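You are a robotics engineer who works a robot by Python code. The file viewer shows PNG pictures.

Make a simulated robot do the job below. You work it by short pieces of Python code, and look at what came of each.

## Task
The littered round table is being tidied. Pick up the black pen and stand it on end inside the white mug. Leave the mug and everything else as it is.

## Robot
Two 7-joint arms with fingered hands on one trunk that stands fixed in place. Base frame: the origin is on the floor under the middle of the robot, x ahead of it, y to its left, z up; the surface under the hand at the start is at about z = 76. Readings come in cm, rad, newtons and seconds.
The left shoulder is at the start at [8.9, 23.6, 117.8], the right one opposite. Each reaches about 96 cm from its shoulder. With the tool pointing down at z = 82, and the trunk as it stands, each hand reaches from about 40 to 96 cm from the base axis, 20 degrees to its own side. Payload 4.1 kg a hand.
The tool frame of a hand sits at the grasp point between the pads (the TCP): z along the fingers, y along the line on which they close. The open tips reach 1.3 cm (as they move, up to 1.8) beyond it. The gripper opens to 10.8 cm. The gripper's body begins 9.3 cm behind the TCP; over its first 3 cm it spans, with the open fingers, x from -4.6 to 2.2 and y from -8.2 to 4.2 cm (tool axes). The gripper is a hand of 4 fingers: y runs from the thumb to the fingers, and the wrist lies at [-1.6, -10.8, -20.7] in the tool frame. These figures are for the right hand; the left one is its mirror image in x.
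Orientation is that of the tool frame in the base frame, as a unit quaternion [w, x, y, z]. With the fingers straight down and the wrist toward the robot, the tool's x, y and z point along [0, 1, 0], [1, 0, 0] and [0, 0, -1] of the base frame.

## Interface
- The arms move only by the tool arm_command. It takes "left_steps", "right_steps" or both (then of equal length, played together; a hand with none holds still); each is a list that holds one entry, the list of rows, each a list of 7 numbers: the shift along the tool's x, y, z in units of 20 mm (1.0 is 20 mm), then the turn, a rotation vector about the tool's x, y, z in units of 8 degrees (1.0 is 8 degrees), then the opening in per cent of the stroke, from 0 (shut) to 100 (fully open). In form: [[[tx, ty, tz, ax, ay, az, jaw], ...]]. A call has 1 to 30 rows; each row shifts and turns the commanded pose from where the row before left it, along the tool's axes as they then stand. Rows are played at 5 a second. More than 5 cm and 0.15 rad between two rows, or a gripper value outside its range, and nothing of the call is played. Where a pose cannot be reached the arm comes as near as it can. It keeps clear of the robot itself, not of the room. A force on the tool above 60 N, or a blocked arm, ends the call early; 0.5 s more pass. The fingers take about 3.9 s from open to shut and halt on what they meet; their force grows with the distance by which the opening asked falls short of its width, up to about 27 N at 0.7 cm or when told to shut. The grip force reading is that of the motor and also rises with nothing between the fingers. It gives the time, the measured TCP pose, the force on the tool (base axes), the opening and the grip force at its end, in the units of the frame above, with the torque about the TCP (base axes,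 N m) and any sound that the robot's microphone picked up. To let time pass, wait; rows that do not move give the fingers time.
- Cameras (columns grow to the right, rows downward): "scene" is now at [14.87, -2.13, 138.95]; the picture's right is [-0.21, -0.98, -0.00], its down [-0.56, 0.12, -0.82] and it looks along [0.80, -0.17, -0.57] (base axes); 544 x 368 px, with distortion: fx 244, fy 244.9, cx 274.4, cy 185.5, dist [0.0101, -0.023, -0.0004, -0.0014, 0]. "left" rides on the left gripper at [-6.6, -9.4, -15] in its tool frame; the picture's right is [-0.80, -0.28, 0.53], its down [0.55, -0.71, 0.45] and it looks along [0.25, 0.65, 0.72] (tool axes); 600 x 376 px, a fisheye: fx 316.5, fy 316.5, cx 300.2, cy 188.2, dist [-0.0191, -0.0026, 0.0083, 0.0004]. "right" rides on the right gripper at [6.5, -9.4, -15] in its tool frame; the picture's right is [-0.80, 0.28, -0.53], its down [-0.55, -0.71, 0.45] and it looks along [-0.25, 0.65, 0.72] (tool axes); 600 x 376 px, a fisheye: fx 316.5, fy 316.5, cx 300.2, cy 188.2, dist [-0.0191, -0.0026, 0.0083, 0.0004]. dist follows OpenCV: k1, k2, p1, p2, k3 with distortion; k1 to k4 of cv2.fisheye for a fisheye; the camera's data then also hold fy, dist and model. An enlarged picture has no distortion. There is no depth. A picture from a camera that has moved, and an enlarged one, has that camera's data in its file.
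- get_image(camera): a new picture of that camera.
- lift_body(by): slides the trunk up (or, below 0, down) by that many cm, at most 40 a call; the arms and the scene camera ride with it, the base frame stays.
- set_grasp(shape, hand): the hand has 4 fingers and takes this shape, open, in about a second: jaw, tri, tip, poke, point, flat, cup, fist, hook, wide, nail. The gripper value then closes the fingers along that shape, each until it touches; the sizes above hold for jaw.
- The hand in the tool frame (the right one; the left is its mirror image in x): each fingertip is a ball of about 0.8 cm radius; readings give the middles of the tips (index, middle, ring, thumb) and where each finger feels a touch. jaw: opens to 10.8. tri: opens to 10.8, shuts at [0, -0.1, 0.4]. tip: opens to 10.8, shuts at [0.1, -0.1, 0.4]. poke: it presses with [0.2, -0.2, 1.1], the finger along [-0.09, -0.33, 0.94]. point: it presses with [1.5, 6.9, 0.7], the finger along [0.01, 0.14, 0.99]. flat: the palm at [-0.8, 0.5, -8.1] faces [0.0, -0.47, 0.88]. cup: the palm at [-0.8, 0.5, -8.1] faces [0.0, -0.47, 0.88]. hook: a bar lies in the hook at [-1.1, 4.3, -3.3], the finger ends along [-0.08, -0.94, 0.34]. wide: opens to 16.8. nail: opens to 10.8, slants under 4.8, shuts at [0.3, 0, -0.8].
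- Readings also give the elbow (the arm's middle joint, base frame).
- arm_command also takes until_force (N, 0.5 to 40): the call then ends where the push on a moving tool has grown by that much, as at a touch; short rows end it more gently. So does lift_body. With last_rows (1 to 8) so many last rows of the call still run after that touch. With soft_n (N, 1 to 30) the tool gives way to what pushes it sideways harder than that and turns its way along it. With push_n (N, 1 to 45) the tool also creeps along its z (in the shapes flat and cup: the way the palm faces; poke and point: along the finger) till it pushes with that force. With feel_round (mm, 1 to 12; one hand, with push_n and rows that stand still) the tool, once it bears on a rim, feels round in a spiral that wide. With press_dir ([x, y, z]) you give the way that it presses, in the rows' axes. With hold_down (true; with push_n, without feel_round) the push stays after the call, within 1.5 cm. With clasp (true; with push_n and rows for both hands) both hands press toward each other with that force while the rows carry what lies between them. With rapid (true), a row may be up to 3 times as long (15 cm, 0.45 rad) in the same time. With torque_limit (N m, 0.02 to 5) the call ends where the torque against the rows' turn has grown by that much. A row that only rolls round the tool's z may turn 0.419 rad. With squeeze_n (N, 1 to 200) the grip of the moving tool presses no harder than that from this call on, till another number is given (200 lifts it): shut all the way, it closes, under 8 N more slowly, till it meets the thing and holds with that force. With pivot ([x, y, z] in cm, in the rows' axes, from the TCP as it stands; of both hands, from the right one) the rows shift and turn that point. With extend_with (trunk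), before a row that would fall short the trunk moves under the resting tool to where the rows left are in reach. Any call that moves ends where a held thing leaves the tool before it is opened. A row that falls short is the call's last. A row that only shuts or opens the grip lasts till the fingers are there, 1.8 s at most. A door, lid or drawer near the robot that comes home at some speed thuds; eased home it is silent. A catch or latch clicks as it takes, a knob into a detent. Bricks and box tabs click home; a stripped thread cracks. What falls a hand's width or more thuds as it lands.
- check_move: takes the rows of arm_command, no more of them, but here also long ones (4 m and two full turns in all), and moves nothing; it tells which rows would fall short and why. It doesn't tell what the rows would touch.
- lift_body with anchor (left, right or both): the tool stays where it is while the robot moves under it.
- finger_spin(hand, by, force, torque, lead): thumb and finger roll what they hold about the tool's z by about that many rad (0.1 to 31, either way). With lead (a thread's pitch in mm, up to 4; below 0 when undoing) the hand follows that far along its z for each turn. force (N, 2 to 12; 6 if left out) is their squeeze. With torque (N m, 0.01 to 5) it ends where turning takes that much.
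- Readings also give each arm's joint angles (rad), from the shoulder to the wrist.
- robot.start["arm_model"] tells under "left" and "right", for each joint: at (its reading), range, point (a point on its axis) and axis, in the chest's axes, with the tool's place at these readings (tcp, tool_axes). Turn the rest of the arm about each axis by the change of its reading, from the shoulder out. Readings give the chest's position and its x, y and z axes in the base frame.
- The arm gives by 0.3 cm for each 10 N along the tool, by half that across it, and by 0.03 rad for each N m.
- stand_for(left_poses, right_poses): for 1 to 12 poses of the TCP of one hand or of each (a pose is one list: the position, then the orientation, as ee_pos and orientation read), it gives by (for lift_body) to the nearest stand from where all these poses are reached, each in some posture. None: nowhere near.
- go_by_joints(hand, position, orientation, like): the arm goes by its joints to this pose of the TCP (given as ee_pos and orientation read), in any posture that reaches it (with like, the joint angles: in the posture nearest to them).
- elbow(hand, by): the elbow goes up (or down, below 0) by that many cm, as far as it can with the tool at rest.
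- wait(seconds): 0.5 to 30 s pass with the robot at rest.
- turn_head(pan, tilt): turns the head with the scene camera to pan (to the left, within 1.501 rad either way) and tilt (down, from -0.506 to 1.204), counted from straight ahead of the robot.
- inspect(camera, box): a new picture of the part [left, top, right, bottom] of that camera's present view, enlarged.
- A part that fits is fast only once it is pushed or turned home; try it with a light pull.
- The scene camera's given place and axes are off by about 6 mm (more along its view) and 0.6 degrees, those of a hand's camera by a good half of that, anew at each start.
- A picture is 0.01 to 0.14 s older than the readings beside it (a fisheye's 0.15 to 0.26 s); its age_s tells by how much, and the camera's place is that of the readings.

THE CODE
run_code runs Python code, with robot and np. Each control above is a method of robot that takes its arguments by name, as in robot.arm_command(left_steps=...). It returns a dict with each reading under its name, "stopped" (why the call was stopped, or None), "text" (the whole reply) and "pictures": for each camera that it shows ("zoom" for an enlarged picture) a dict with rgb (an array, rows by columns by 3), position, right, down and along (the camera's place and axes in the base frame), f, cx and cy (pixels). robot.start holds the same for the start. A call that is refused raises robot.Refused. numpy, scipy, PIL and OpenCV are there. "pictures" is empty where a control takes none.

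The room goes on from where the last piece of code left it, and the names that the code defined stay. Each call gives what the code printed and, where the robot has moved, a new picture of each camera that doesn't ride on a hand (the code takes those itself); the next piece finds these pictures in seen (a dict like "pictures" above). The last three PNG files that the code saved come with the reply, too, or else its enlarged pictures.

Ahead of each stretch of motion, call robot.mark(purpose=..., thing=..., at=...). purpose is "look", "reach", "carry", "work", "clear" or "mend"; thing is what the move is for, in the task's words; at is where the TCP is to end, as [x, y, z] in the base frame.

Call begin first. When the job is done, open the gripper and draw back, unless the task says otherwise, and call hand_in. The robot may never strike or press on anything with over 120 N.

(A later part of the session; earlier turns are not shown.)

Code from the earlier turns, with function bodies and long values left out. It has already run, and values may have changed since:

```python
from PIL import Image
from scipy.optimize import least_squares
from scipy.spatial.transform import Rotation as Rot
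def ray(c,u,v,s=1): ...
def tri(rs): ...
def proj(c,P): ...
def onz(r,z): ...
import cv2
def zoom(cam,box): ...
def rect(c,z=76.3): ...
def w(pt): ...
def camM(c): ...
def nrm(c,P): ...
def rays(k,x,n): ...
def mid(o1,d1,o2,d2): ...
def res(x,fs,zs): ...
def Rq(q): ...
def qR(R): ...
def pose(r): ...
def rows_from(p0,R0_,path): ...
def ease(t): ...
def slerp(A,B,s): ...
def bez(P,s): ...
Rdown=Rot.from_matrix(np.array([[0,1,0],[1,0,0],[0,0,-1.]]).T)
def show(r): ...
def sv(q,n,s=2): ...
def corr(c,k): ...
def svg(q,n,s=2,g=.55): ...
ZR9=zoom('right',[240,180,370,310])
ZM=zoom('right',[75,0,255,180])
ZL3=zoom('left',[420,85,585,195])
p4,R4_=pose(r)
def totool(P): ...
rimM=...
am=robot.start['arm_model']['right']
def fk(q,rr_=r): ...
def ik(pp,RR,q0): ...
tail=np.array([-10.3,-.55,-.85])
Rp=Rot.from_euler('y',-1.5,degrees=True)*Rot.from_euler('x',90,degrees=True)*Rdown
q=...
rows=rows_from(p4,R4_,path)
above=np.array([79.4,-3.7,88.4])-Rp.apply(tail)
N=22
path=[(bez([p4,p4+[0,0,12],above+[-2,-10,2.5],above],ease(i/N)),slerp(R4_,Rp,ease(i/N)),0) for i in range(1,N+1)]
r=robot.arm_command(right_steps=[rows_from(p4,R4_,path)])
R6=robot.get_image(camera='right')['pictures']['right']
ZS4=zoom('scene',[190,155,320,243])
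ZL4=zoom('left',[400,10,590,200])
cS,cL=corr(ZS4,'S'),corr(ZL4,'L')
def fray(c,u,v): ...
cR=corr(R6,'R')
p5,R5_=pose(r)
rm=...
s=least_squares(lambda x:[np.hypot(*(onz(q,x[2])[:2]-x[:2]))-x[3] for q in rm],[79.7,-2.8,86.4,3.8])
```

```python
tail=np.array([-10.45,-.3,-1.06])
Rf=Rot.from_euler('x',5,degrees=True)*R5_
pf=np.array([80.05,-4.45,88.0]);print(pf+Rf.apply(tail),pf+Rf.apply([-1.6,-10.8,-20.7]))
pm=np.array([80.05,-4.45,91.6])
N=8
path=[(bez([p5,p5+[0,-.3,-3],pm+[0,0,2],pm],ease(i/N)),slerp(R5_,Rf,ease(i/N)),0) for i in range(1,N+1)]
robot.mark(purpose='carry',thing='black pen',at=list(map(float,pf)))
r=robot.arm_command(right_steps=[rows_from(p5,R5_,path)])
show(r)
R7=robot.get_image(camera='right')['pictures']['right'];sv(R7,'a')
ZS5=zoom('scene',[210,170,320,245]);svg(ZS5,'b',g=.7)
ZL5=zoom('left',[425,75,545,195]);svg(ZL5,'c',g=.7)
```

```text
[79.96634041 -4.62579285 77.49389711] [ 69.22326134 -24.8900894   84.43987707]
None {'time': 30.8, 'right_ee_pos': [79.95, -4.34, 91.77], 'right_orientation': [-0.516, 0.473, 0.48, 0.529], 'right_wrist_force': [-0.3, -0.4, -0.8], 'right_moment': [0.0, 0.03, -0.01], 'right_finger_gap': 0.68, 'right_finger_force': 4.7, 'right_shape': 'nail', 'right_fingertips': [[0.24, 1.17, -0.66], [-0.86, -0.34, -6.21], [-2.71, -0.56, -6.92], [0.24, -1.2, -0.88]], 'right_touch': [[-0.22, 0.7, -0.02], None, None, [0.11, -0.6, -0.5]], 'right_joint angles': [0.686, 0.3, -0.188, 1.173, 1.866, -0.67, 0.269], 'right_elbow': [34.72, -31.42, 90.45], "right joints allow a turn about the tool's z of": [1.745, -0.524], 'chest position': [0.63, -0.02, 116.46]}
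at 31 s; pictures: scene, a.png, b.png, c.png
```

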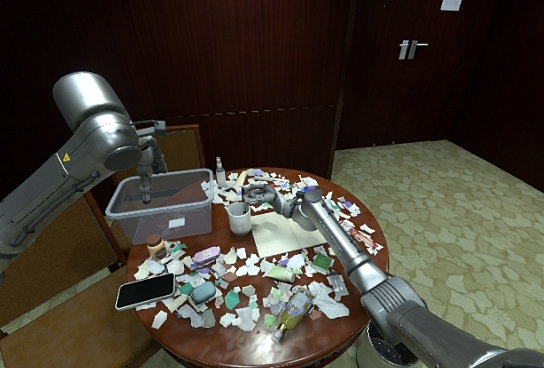

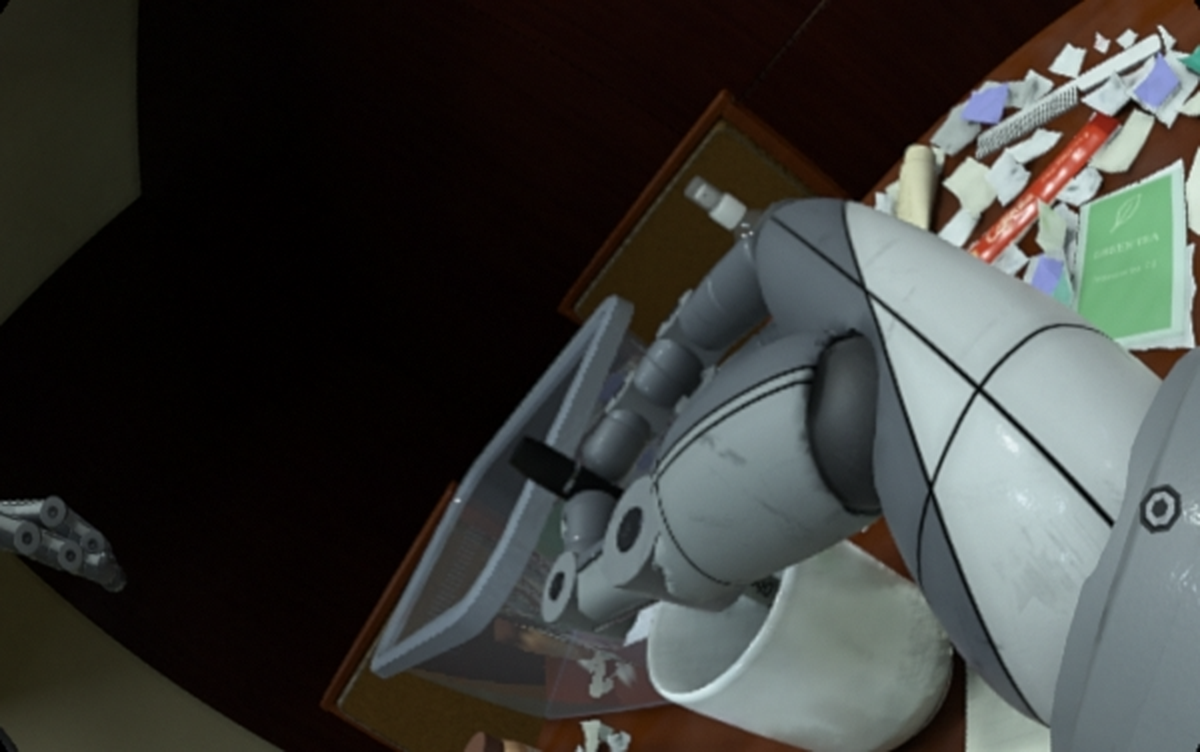

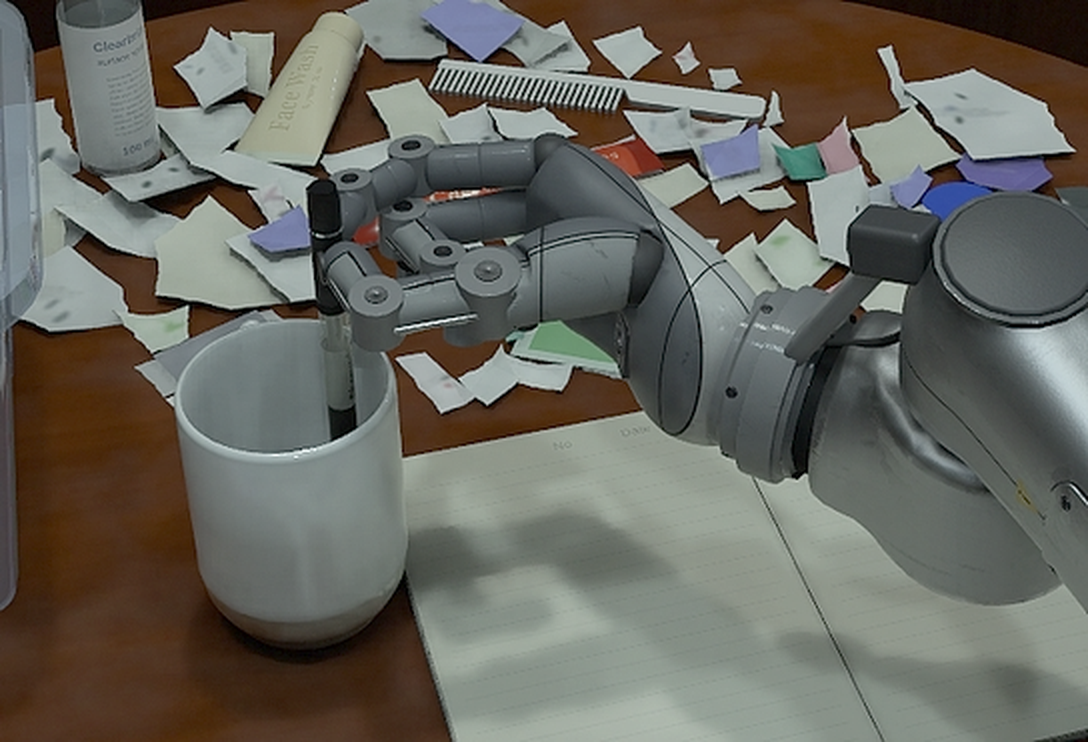

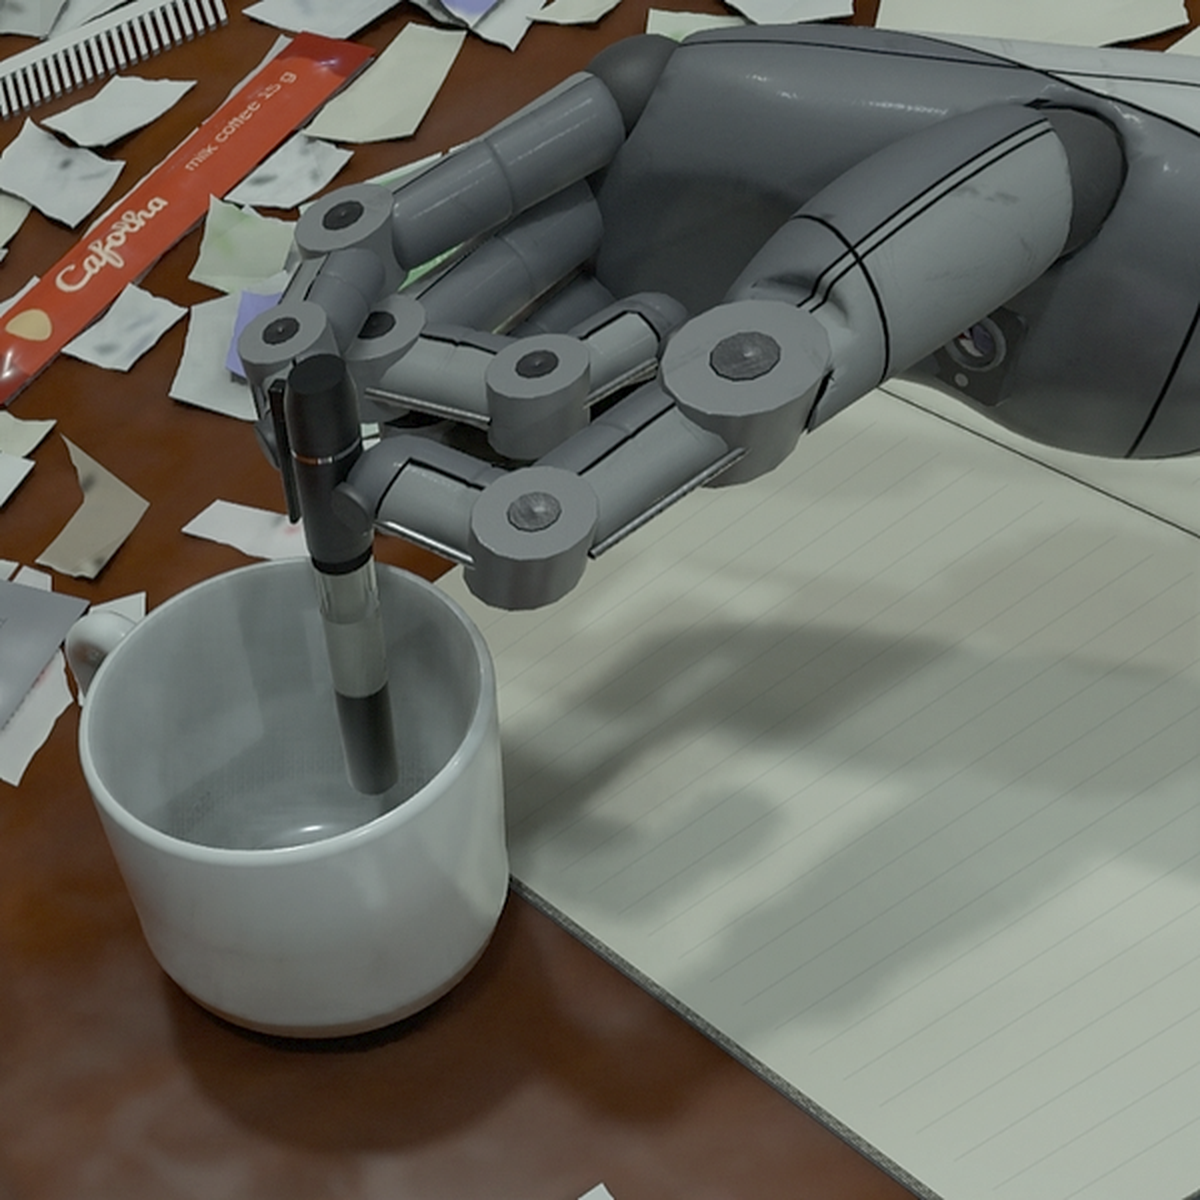

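```python
cS,cL=corr(ZS5,'S'),corr(ZL5,'L');p6,R6_=pose(r)
for k,(a,b) in {'cap':((321,187),(317,377)),'thumbIP':((376,294),(534,511)),'thumbMCP':((487,270),(745,354)),'midPIP':((403,206),(377,325)),'midDIP':((441,251),(536,364))}.items():
    x,e=tri([ray(cS,*a,2),ray(cL,*b,2)]);print(k,x.round(2),e,np.hypot(x[0]-79.66,x[1]+2.83).round(2))
t,_,P,A=fk(r['right_joint angles'],r);W=P[5]+p6-t;print(W,A[5])
e1=np.cross(A[5],[1,0,0]);e1/=np.linalg.norm(e1);e2=np.cross(A[5],e1)
im=cv2.resize((255*(ZS5['rgb']/255)**.7).astype('u1'),None,fx=2,fy=2)
th=np.linspace(0,6.3,50)
for Ld,col in ((2,(255,0,0)),(4,(0,255,0)),(6,(0,0,255))):
    C=W+A[5]*Ld+3.3*(np.outer(np.cos(th),e1)+np.outer(np.sin(th),e2));print(Ld,C[:,2].min())
    cv2.polylines(im,[(proj(cS,C)*2).astype('i4')],True,col,1)
Image.fromarray(im).save('a.png')
```

```text
cap [79.3  -4.59 94.86] [0.08, 0.08] 1.79
thumbIP [75.96 -5.83 92.79] [0.09, 0.09] 4.76
thumbMCP [76.1  -9.46 93.07] [0.07, 0.07] 7.53
midPIP [82.12 -7.44 91.7 ] [0.08, 0.08] 5.22
midDIP [79.24 -8.35 91.73] [0.07, 0.07] 5.53
[ 69.13111081 -24.75725066  88.05776063] [ 0.23421797 -0.07420318 -0.96935462]
2 85.30898218829208
4 83.37027294385997
6 81.43156369942788
at 31 s; pictures: a.png
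```

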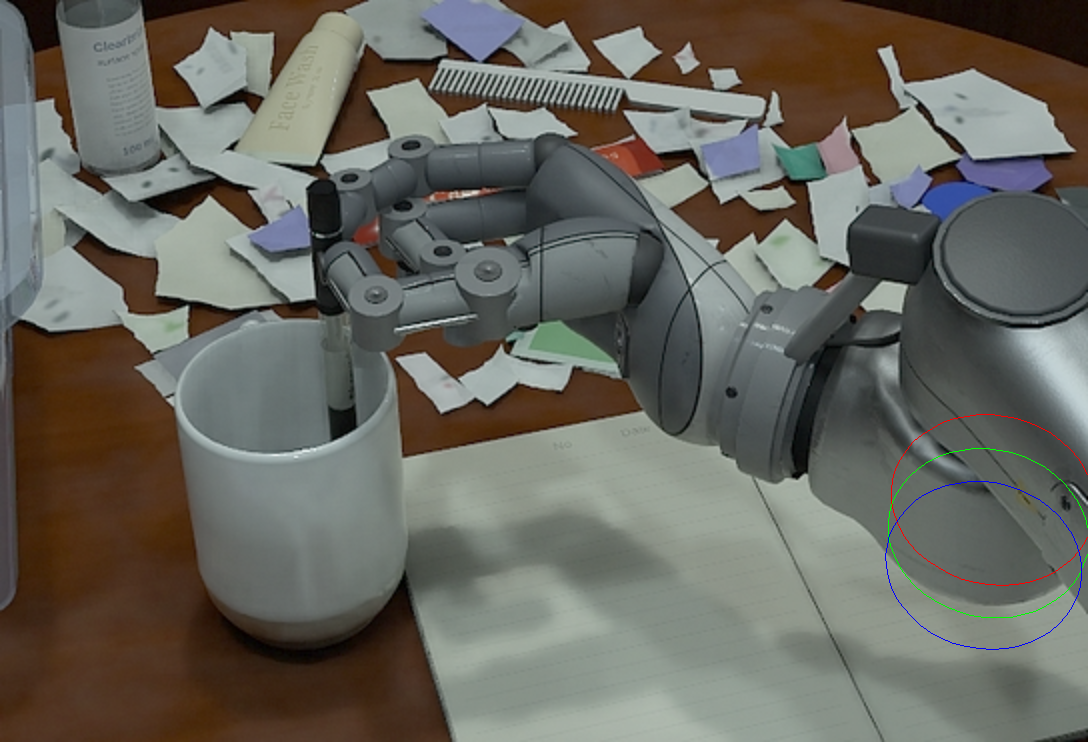

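```python
path=[(p6+[0,-.08*min(1,d),-d],R6_,0) for d in np.cumsum([.5,.5,.5,.5,.5,.4,.3,.3,.2,.2,.2])]
robot.mark(purpose='carry',thing='black pen',at=list(map(float,path[-1][0])))
r=robot.arm_command(right_steps=[rows_from(p6,R6_,path)],until_force=1.5)
show(r)
R8=zoom('right',[230,190,416,376]);sv(R8,'a')
ZS6=zoom('scene',[210,170,320,245]);svg(ZS6,'b',g=.7)
ZL6=zoom('left',[425,75,545,195]);svg(ZL6,'c',g=.7)
```

```text
None {'time': 33.5, 'right_ee_pos': [80.07, -4.53, 87.6], 'right_orientation': [-0.516, 0.473, 0.48, 0.529], 'right_wrist_force': [0.4, -0.7, -0.2], 'right_moment': [-0.03, 0.0, -0.01], 'right_finger_gap': 0.62, 'right_finger_force': 5.0, 'right_shape': 'nail', 'right_fingertips': [[0.24, 1.17, -0.66], [-0.86, -0.34, -6.21], [-2.71, -0.56, -6.92], [0.24, -1.2, -0.88]], 'right_touch': [[-0.22, 0.68, 0.01], None, None, [0.13, -0.6, -0.52]], 'right_joint angles': [0.695, 0.244, -0.108, 1.021, 1.913, -0.756, 0.094], 'right_elbow': [35.67, -29.52, 90.26], "right joints allow a turn about the tool's z of": [1.571, -0.349], 'chest position': [0.64, -0.0, 116.46]}
at 33 s; pictures: scene, a.png, b.png, c.png
```

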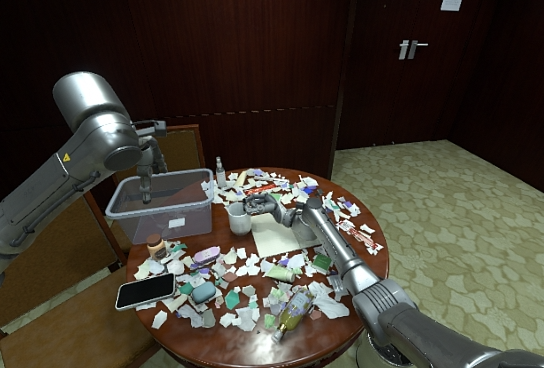

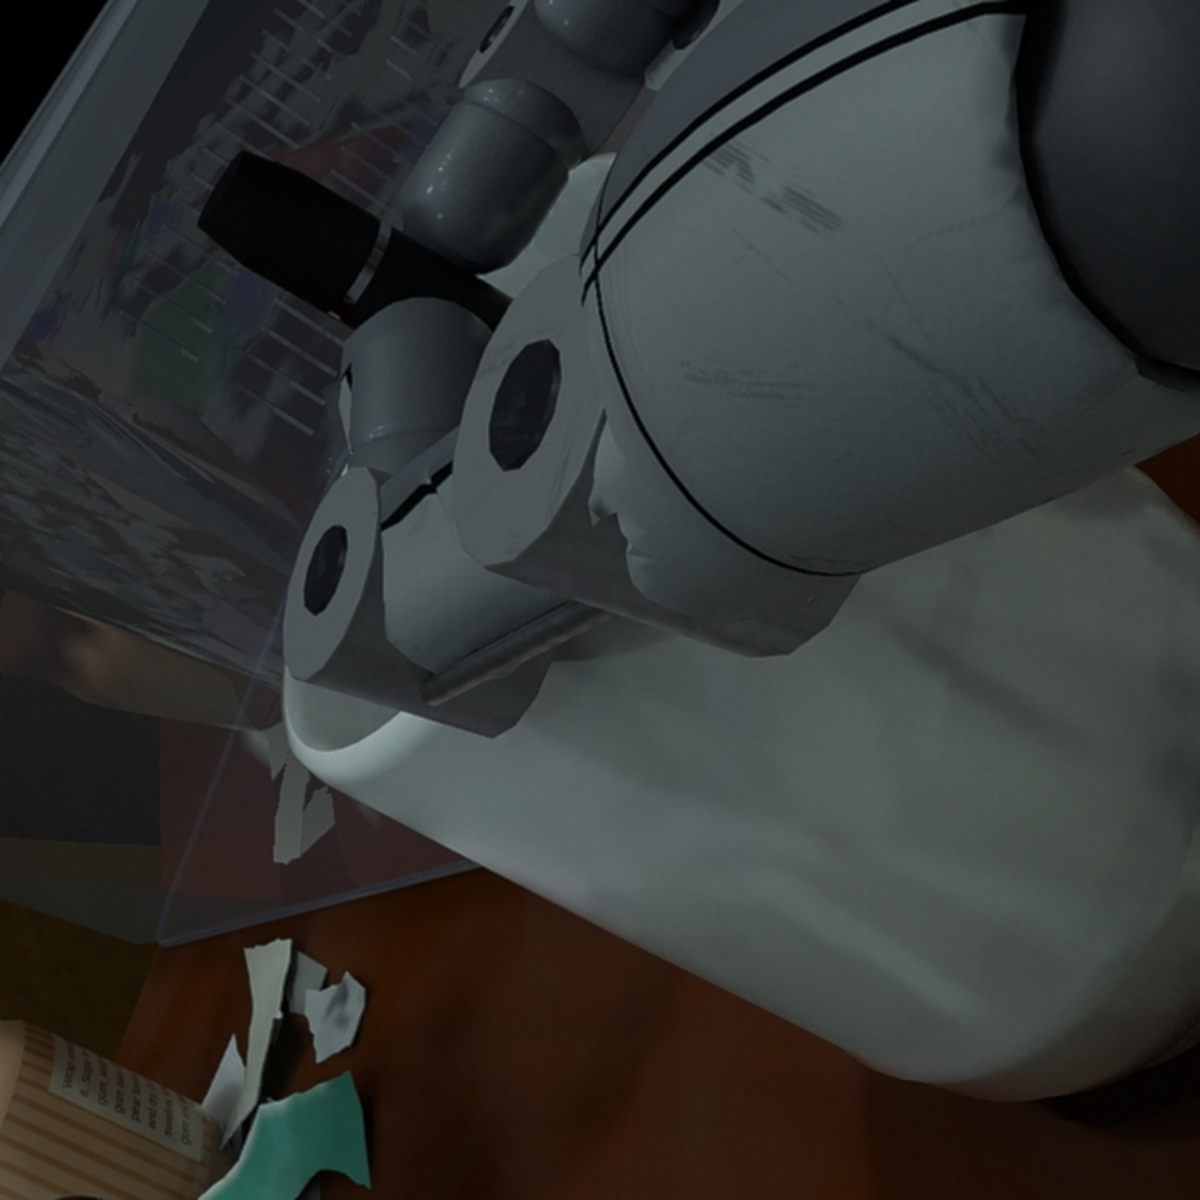

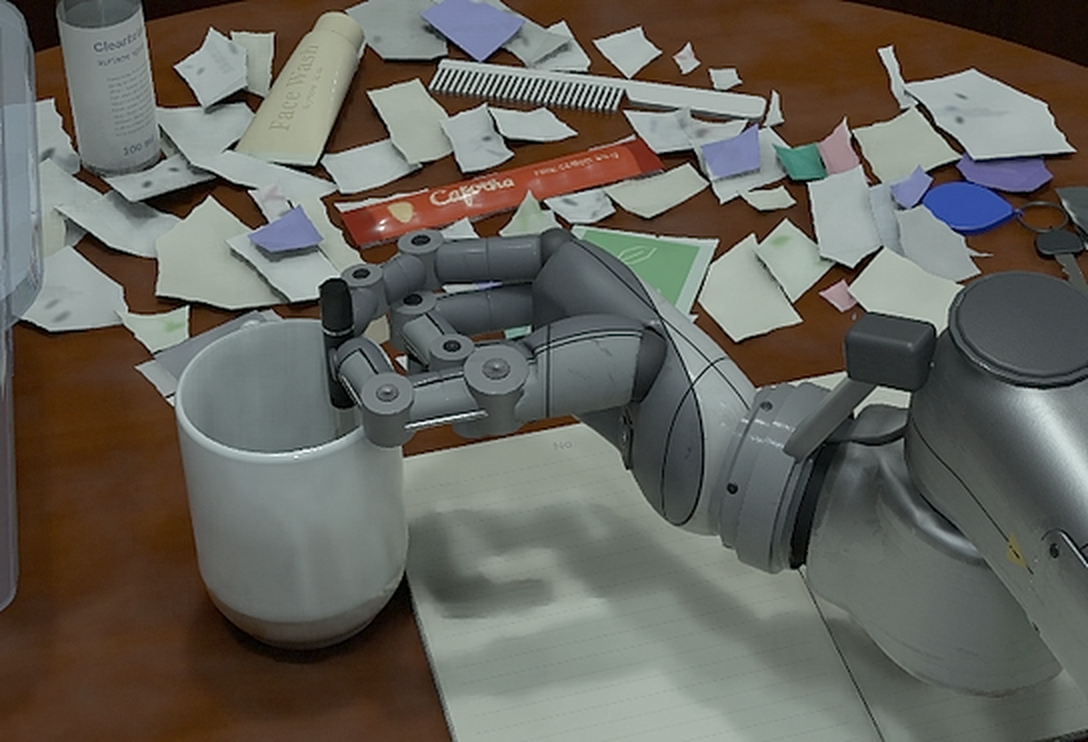

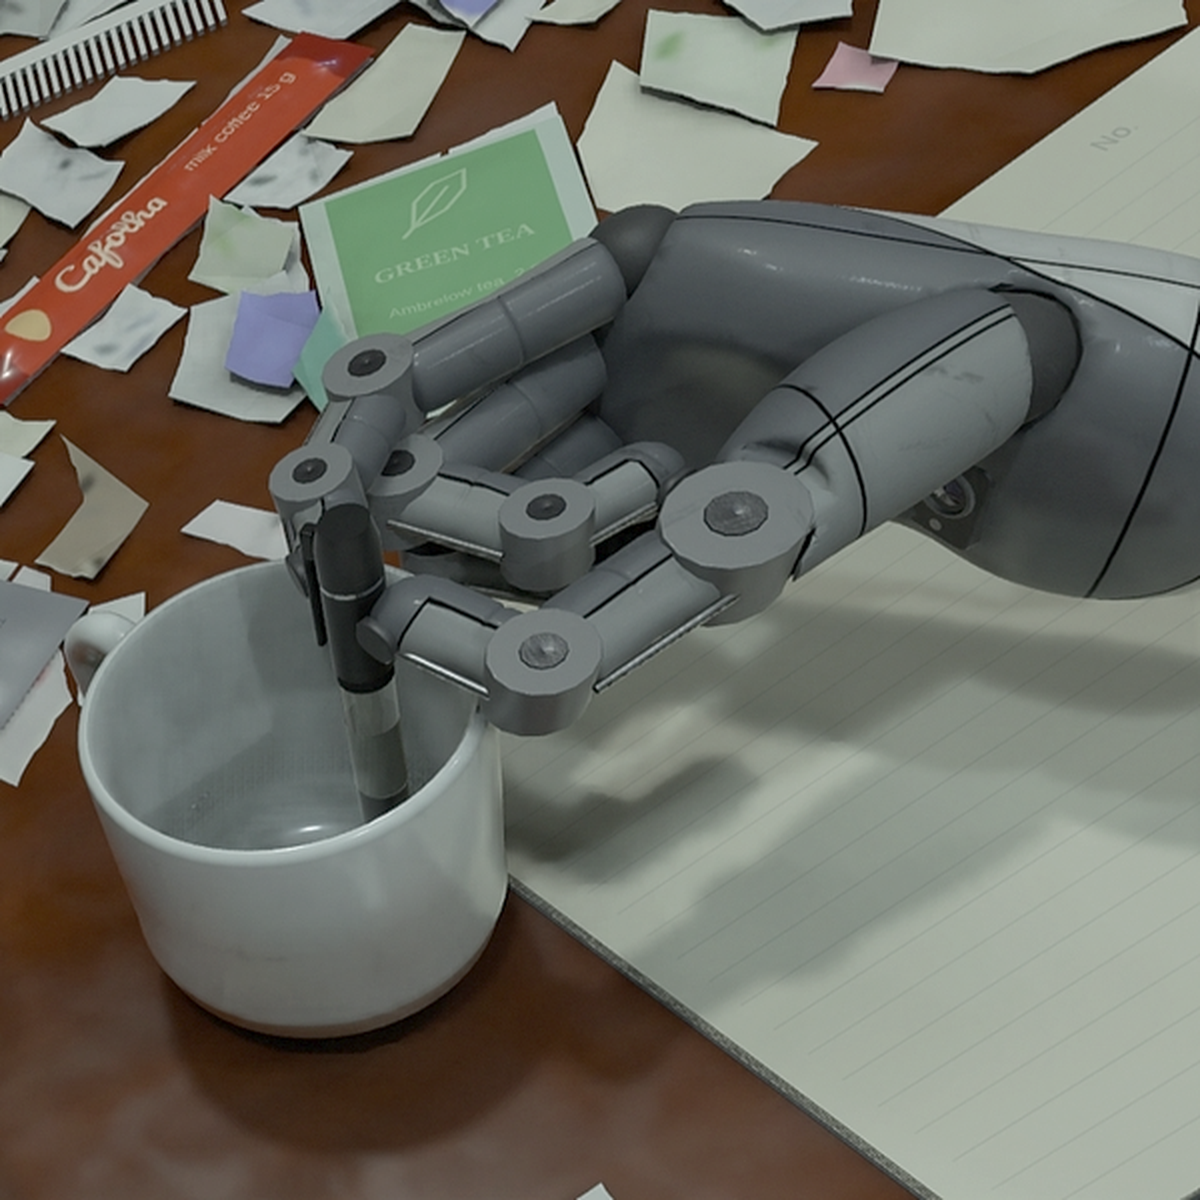

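```python
p7,R7_=pose(r)
path=[(p7+[0,-.3,0],R7_,0),(p7+[0,-.5,0.05],R7_,14),(p7+[0,-.55,0.15],R7_,26),(p7+[0,-.55,0.25],R7_,26),(p7+[0,-.55,0.3],R7_,26)]
robot.mark(purpose='clear',thing='black pen',at=list(map(float,path[-1][0])))
r=robot.arm_command(right_steps=[rows_from(p7,R7_,path)])
show(r)
R9=zoom('right',[230,190,416,376]);svg(R9,'a',g=.7)
ZS7=zoom('scene',[210,170,320,245]);svg(ZS7,'b',g=.7)
ZL7=zoom('left',[425,75,545,195]);svg(ZL7,'c',g=.7)
```

```text
None {'time': 35.0, 'right_ee_pos': [80.13, -5.25, 87.86], 'right_orientation': [-0.516, 0.473, 0.48, 0.529], 'right_wrist_force': [0.1, -0.9, -0.8], 'right_moment': [0.0, -0.01, 0.02], 'right_finger_gap': 2.7, 'right_finger_force': 0.0, 'right_shape': 'nail', 'right_fingertips': [[0.11, 2.22, -0.76], [-0.85, -0.44, -5.3], [-2.72, -0.77, -6.19], [-0.04, -2.22, -0.84]], 'right_joint angles': [0.691, 0.255, -0.108, 1.031, 1.913, -0.759, 0.106], 'right_elbow': [35.48, -30.02, 90.27], "right joints allow a turn about the tool's z of": [1.571, -0.349], 'chest position': [0.64, -0.01, 116.46]}
at 35 s; pictures: scene, a.png, b.png, c.png
```

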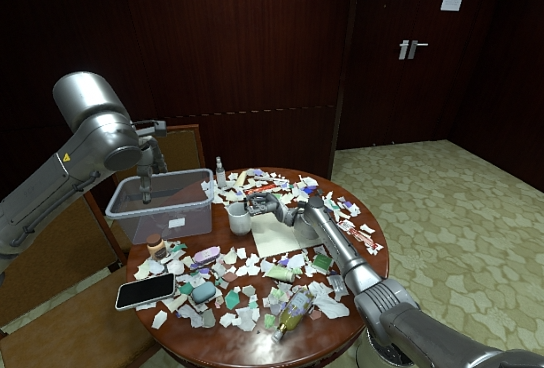

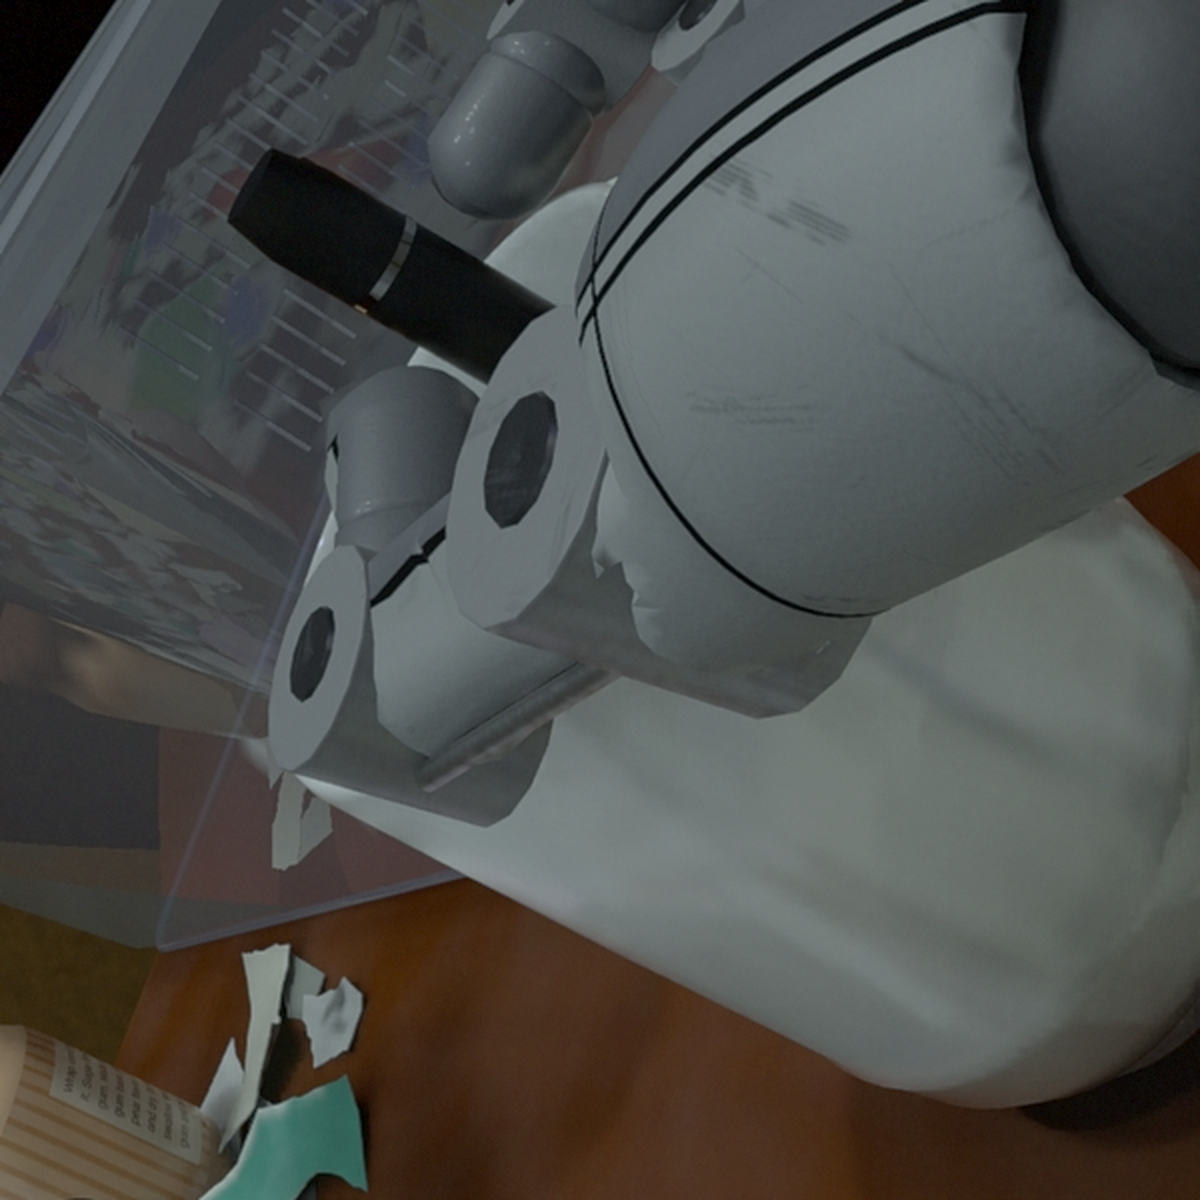

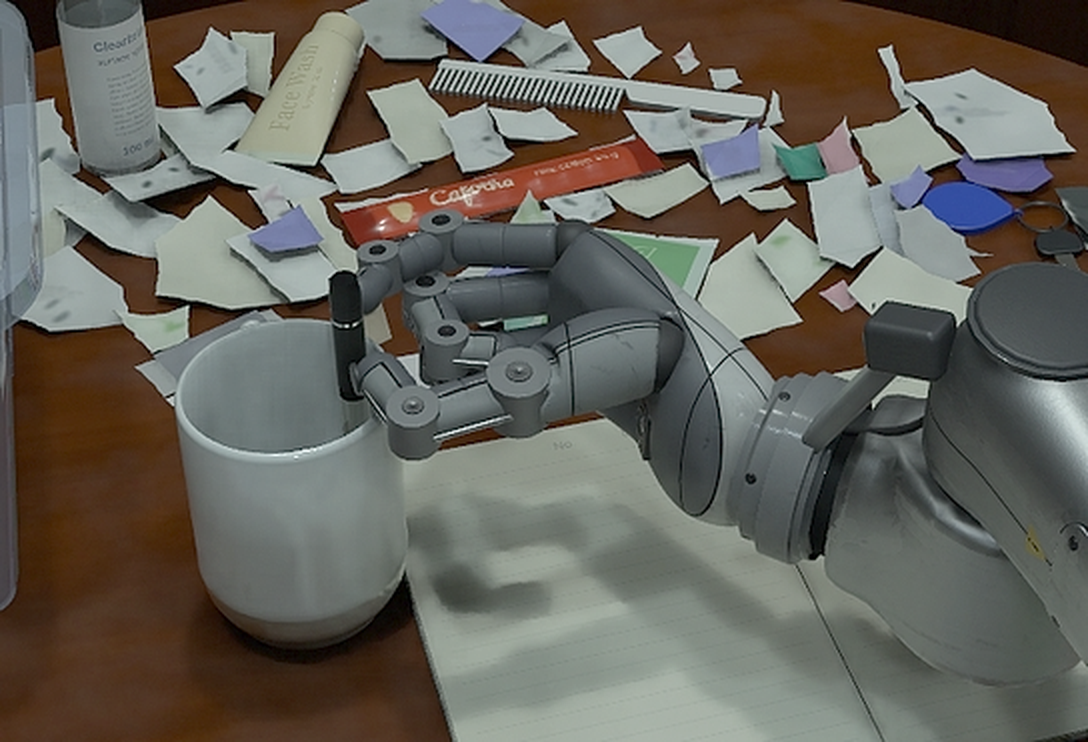

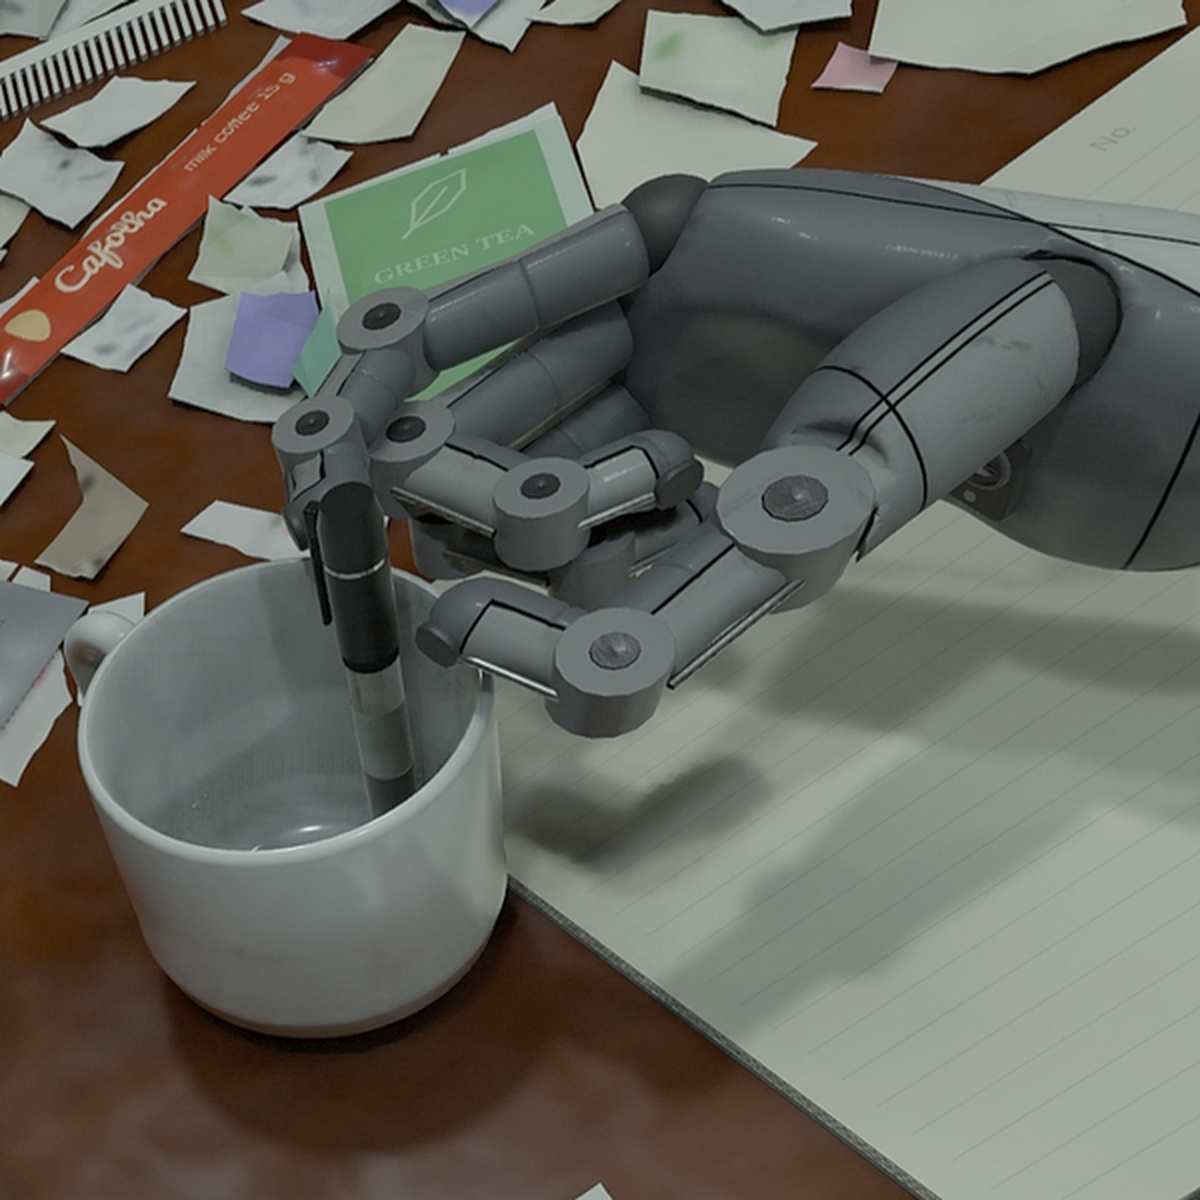

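```python
p8,R8_=pose(r)
pe=np.array([74,-21,101.]);Re=Rot.from_euler('x',-20,degrees=True)*R8_
N=15
path=[(bez([p8,p8+[0,-6,2.5],pe+[2,4,-5],pe],ease(i/N)),slerp(R8_,Re,ease(i/N)),26 if i<3 else min(100,26+(i-2)*7)) for i in range(1,N+1)]
robot.mark(purpose='clear',thing='black pen',at=list(map(float,pe)))
r=robot.arm_command(right_steps=[rows_from(p8,R8_,path)])
show(r)
```

```text
None {'time': 39.0, 'right_ee_pos': [74.07, -20.82, 101.06], 'right_orientation': [-0.426, 0.555, 0.566, 0.436], 'right_wrist_force': [0.6, -0.8, 0.0], 'right_moment': [0.0, 0.02, 0.02], 'right_finger_gap': 9.9, 'right_finger_force': 0.0, 'right_shape': 'nail', 'right_fingertips': [[-0.03, 6.13, 0.29], [-0.93, -0.37, -5.1], [-2.76, -0.79, -6.0], [-0.7, -6.11, 0.15]], 'right_joint angles': [0.607, 0.815, -0.278, 1.648, 1.676, -0.735, 0.752], 'right_elbow': [29.81, -49.03, 97.76], "right joints allow a turn about the tool's z of": [2.269, -1.396], 'chest position': [0.52, -0.07, 116.6]}
at 39 s; pictures: scene
```

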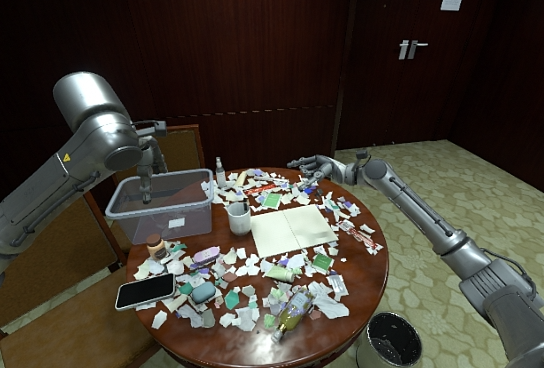

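```python
a=zoom('scene',[210,180,350,275]);sv(a,'a')
b=zoom('left',[420,85,585,195]);sv(b,'b')
```

```text
at 42 s; pictures: a.png, b.png
```

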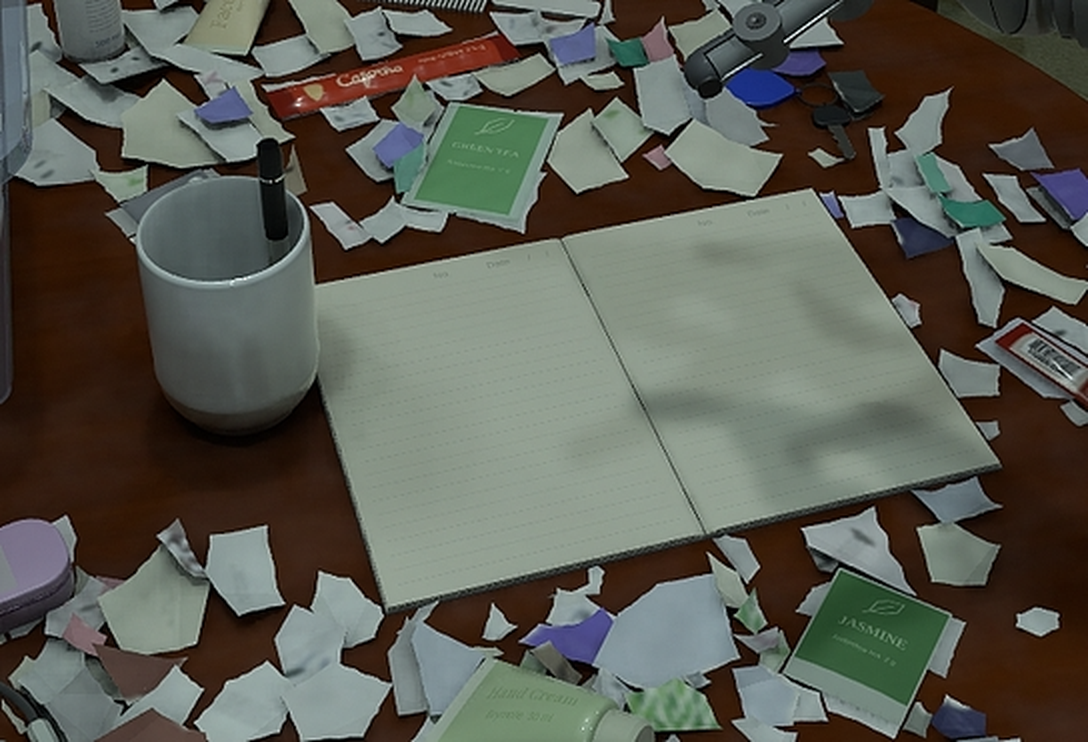

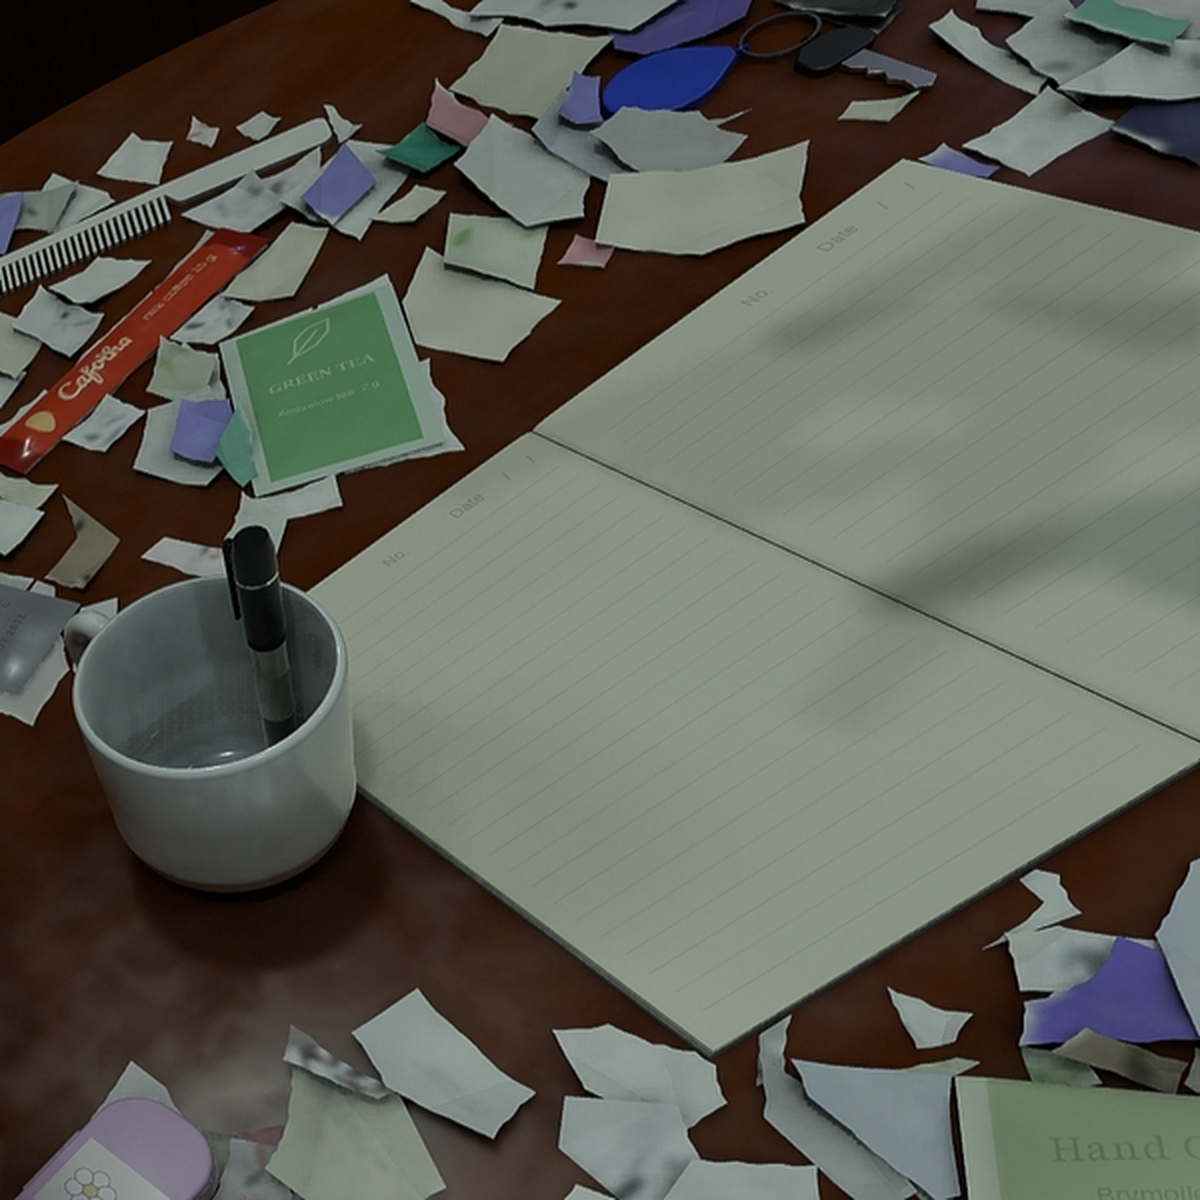

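Request:
hand_in()

```text
Handed in.
```

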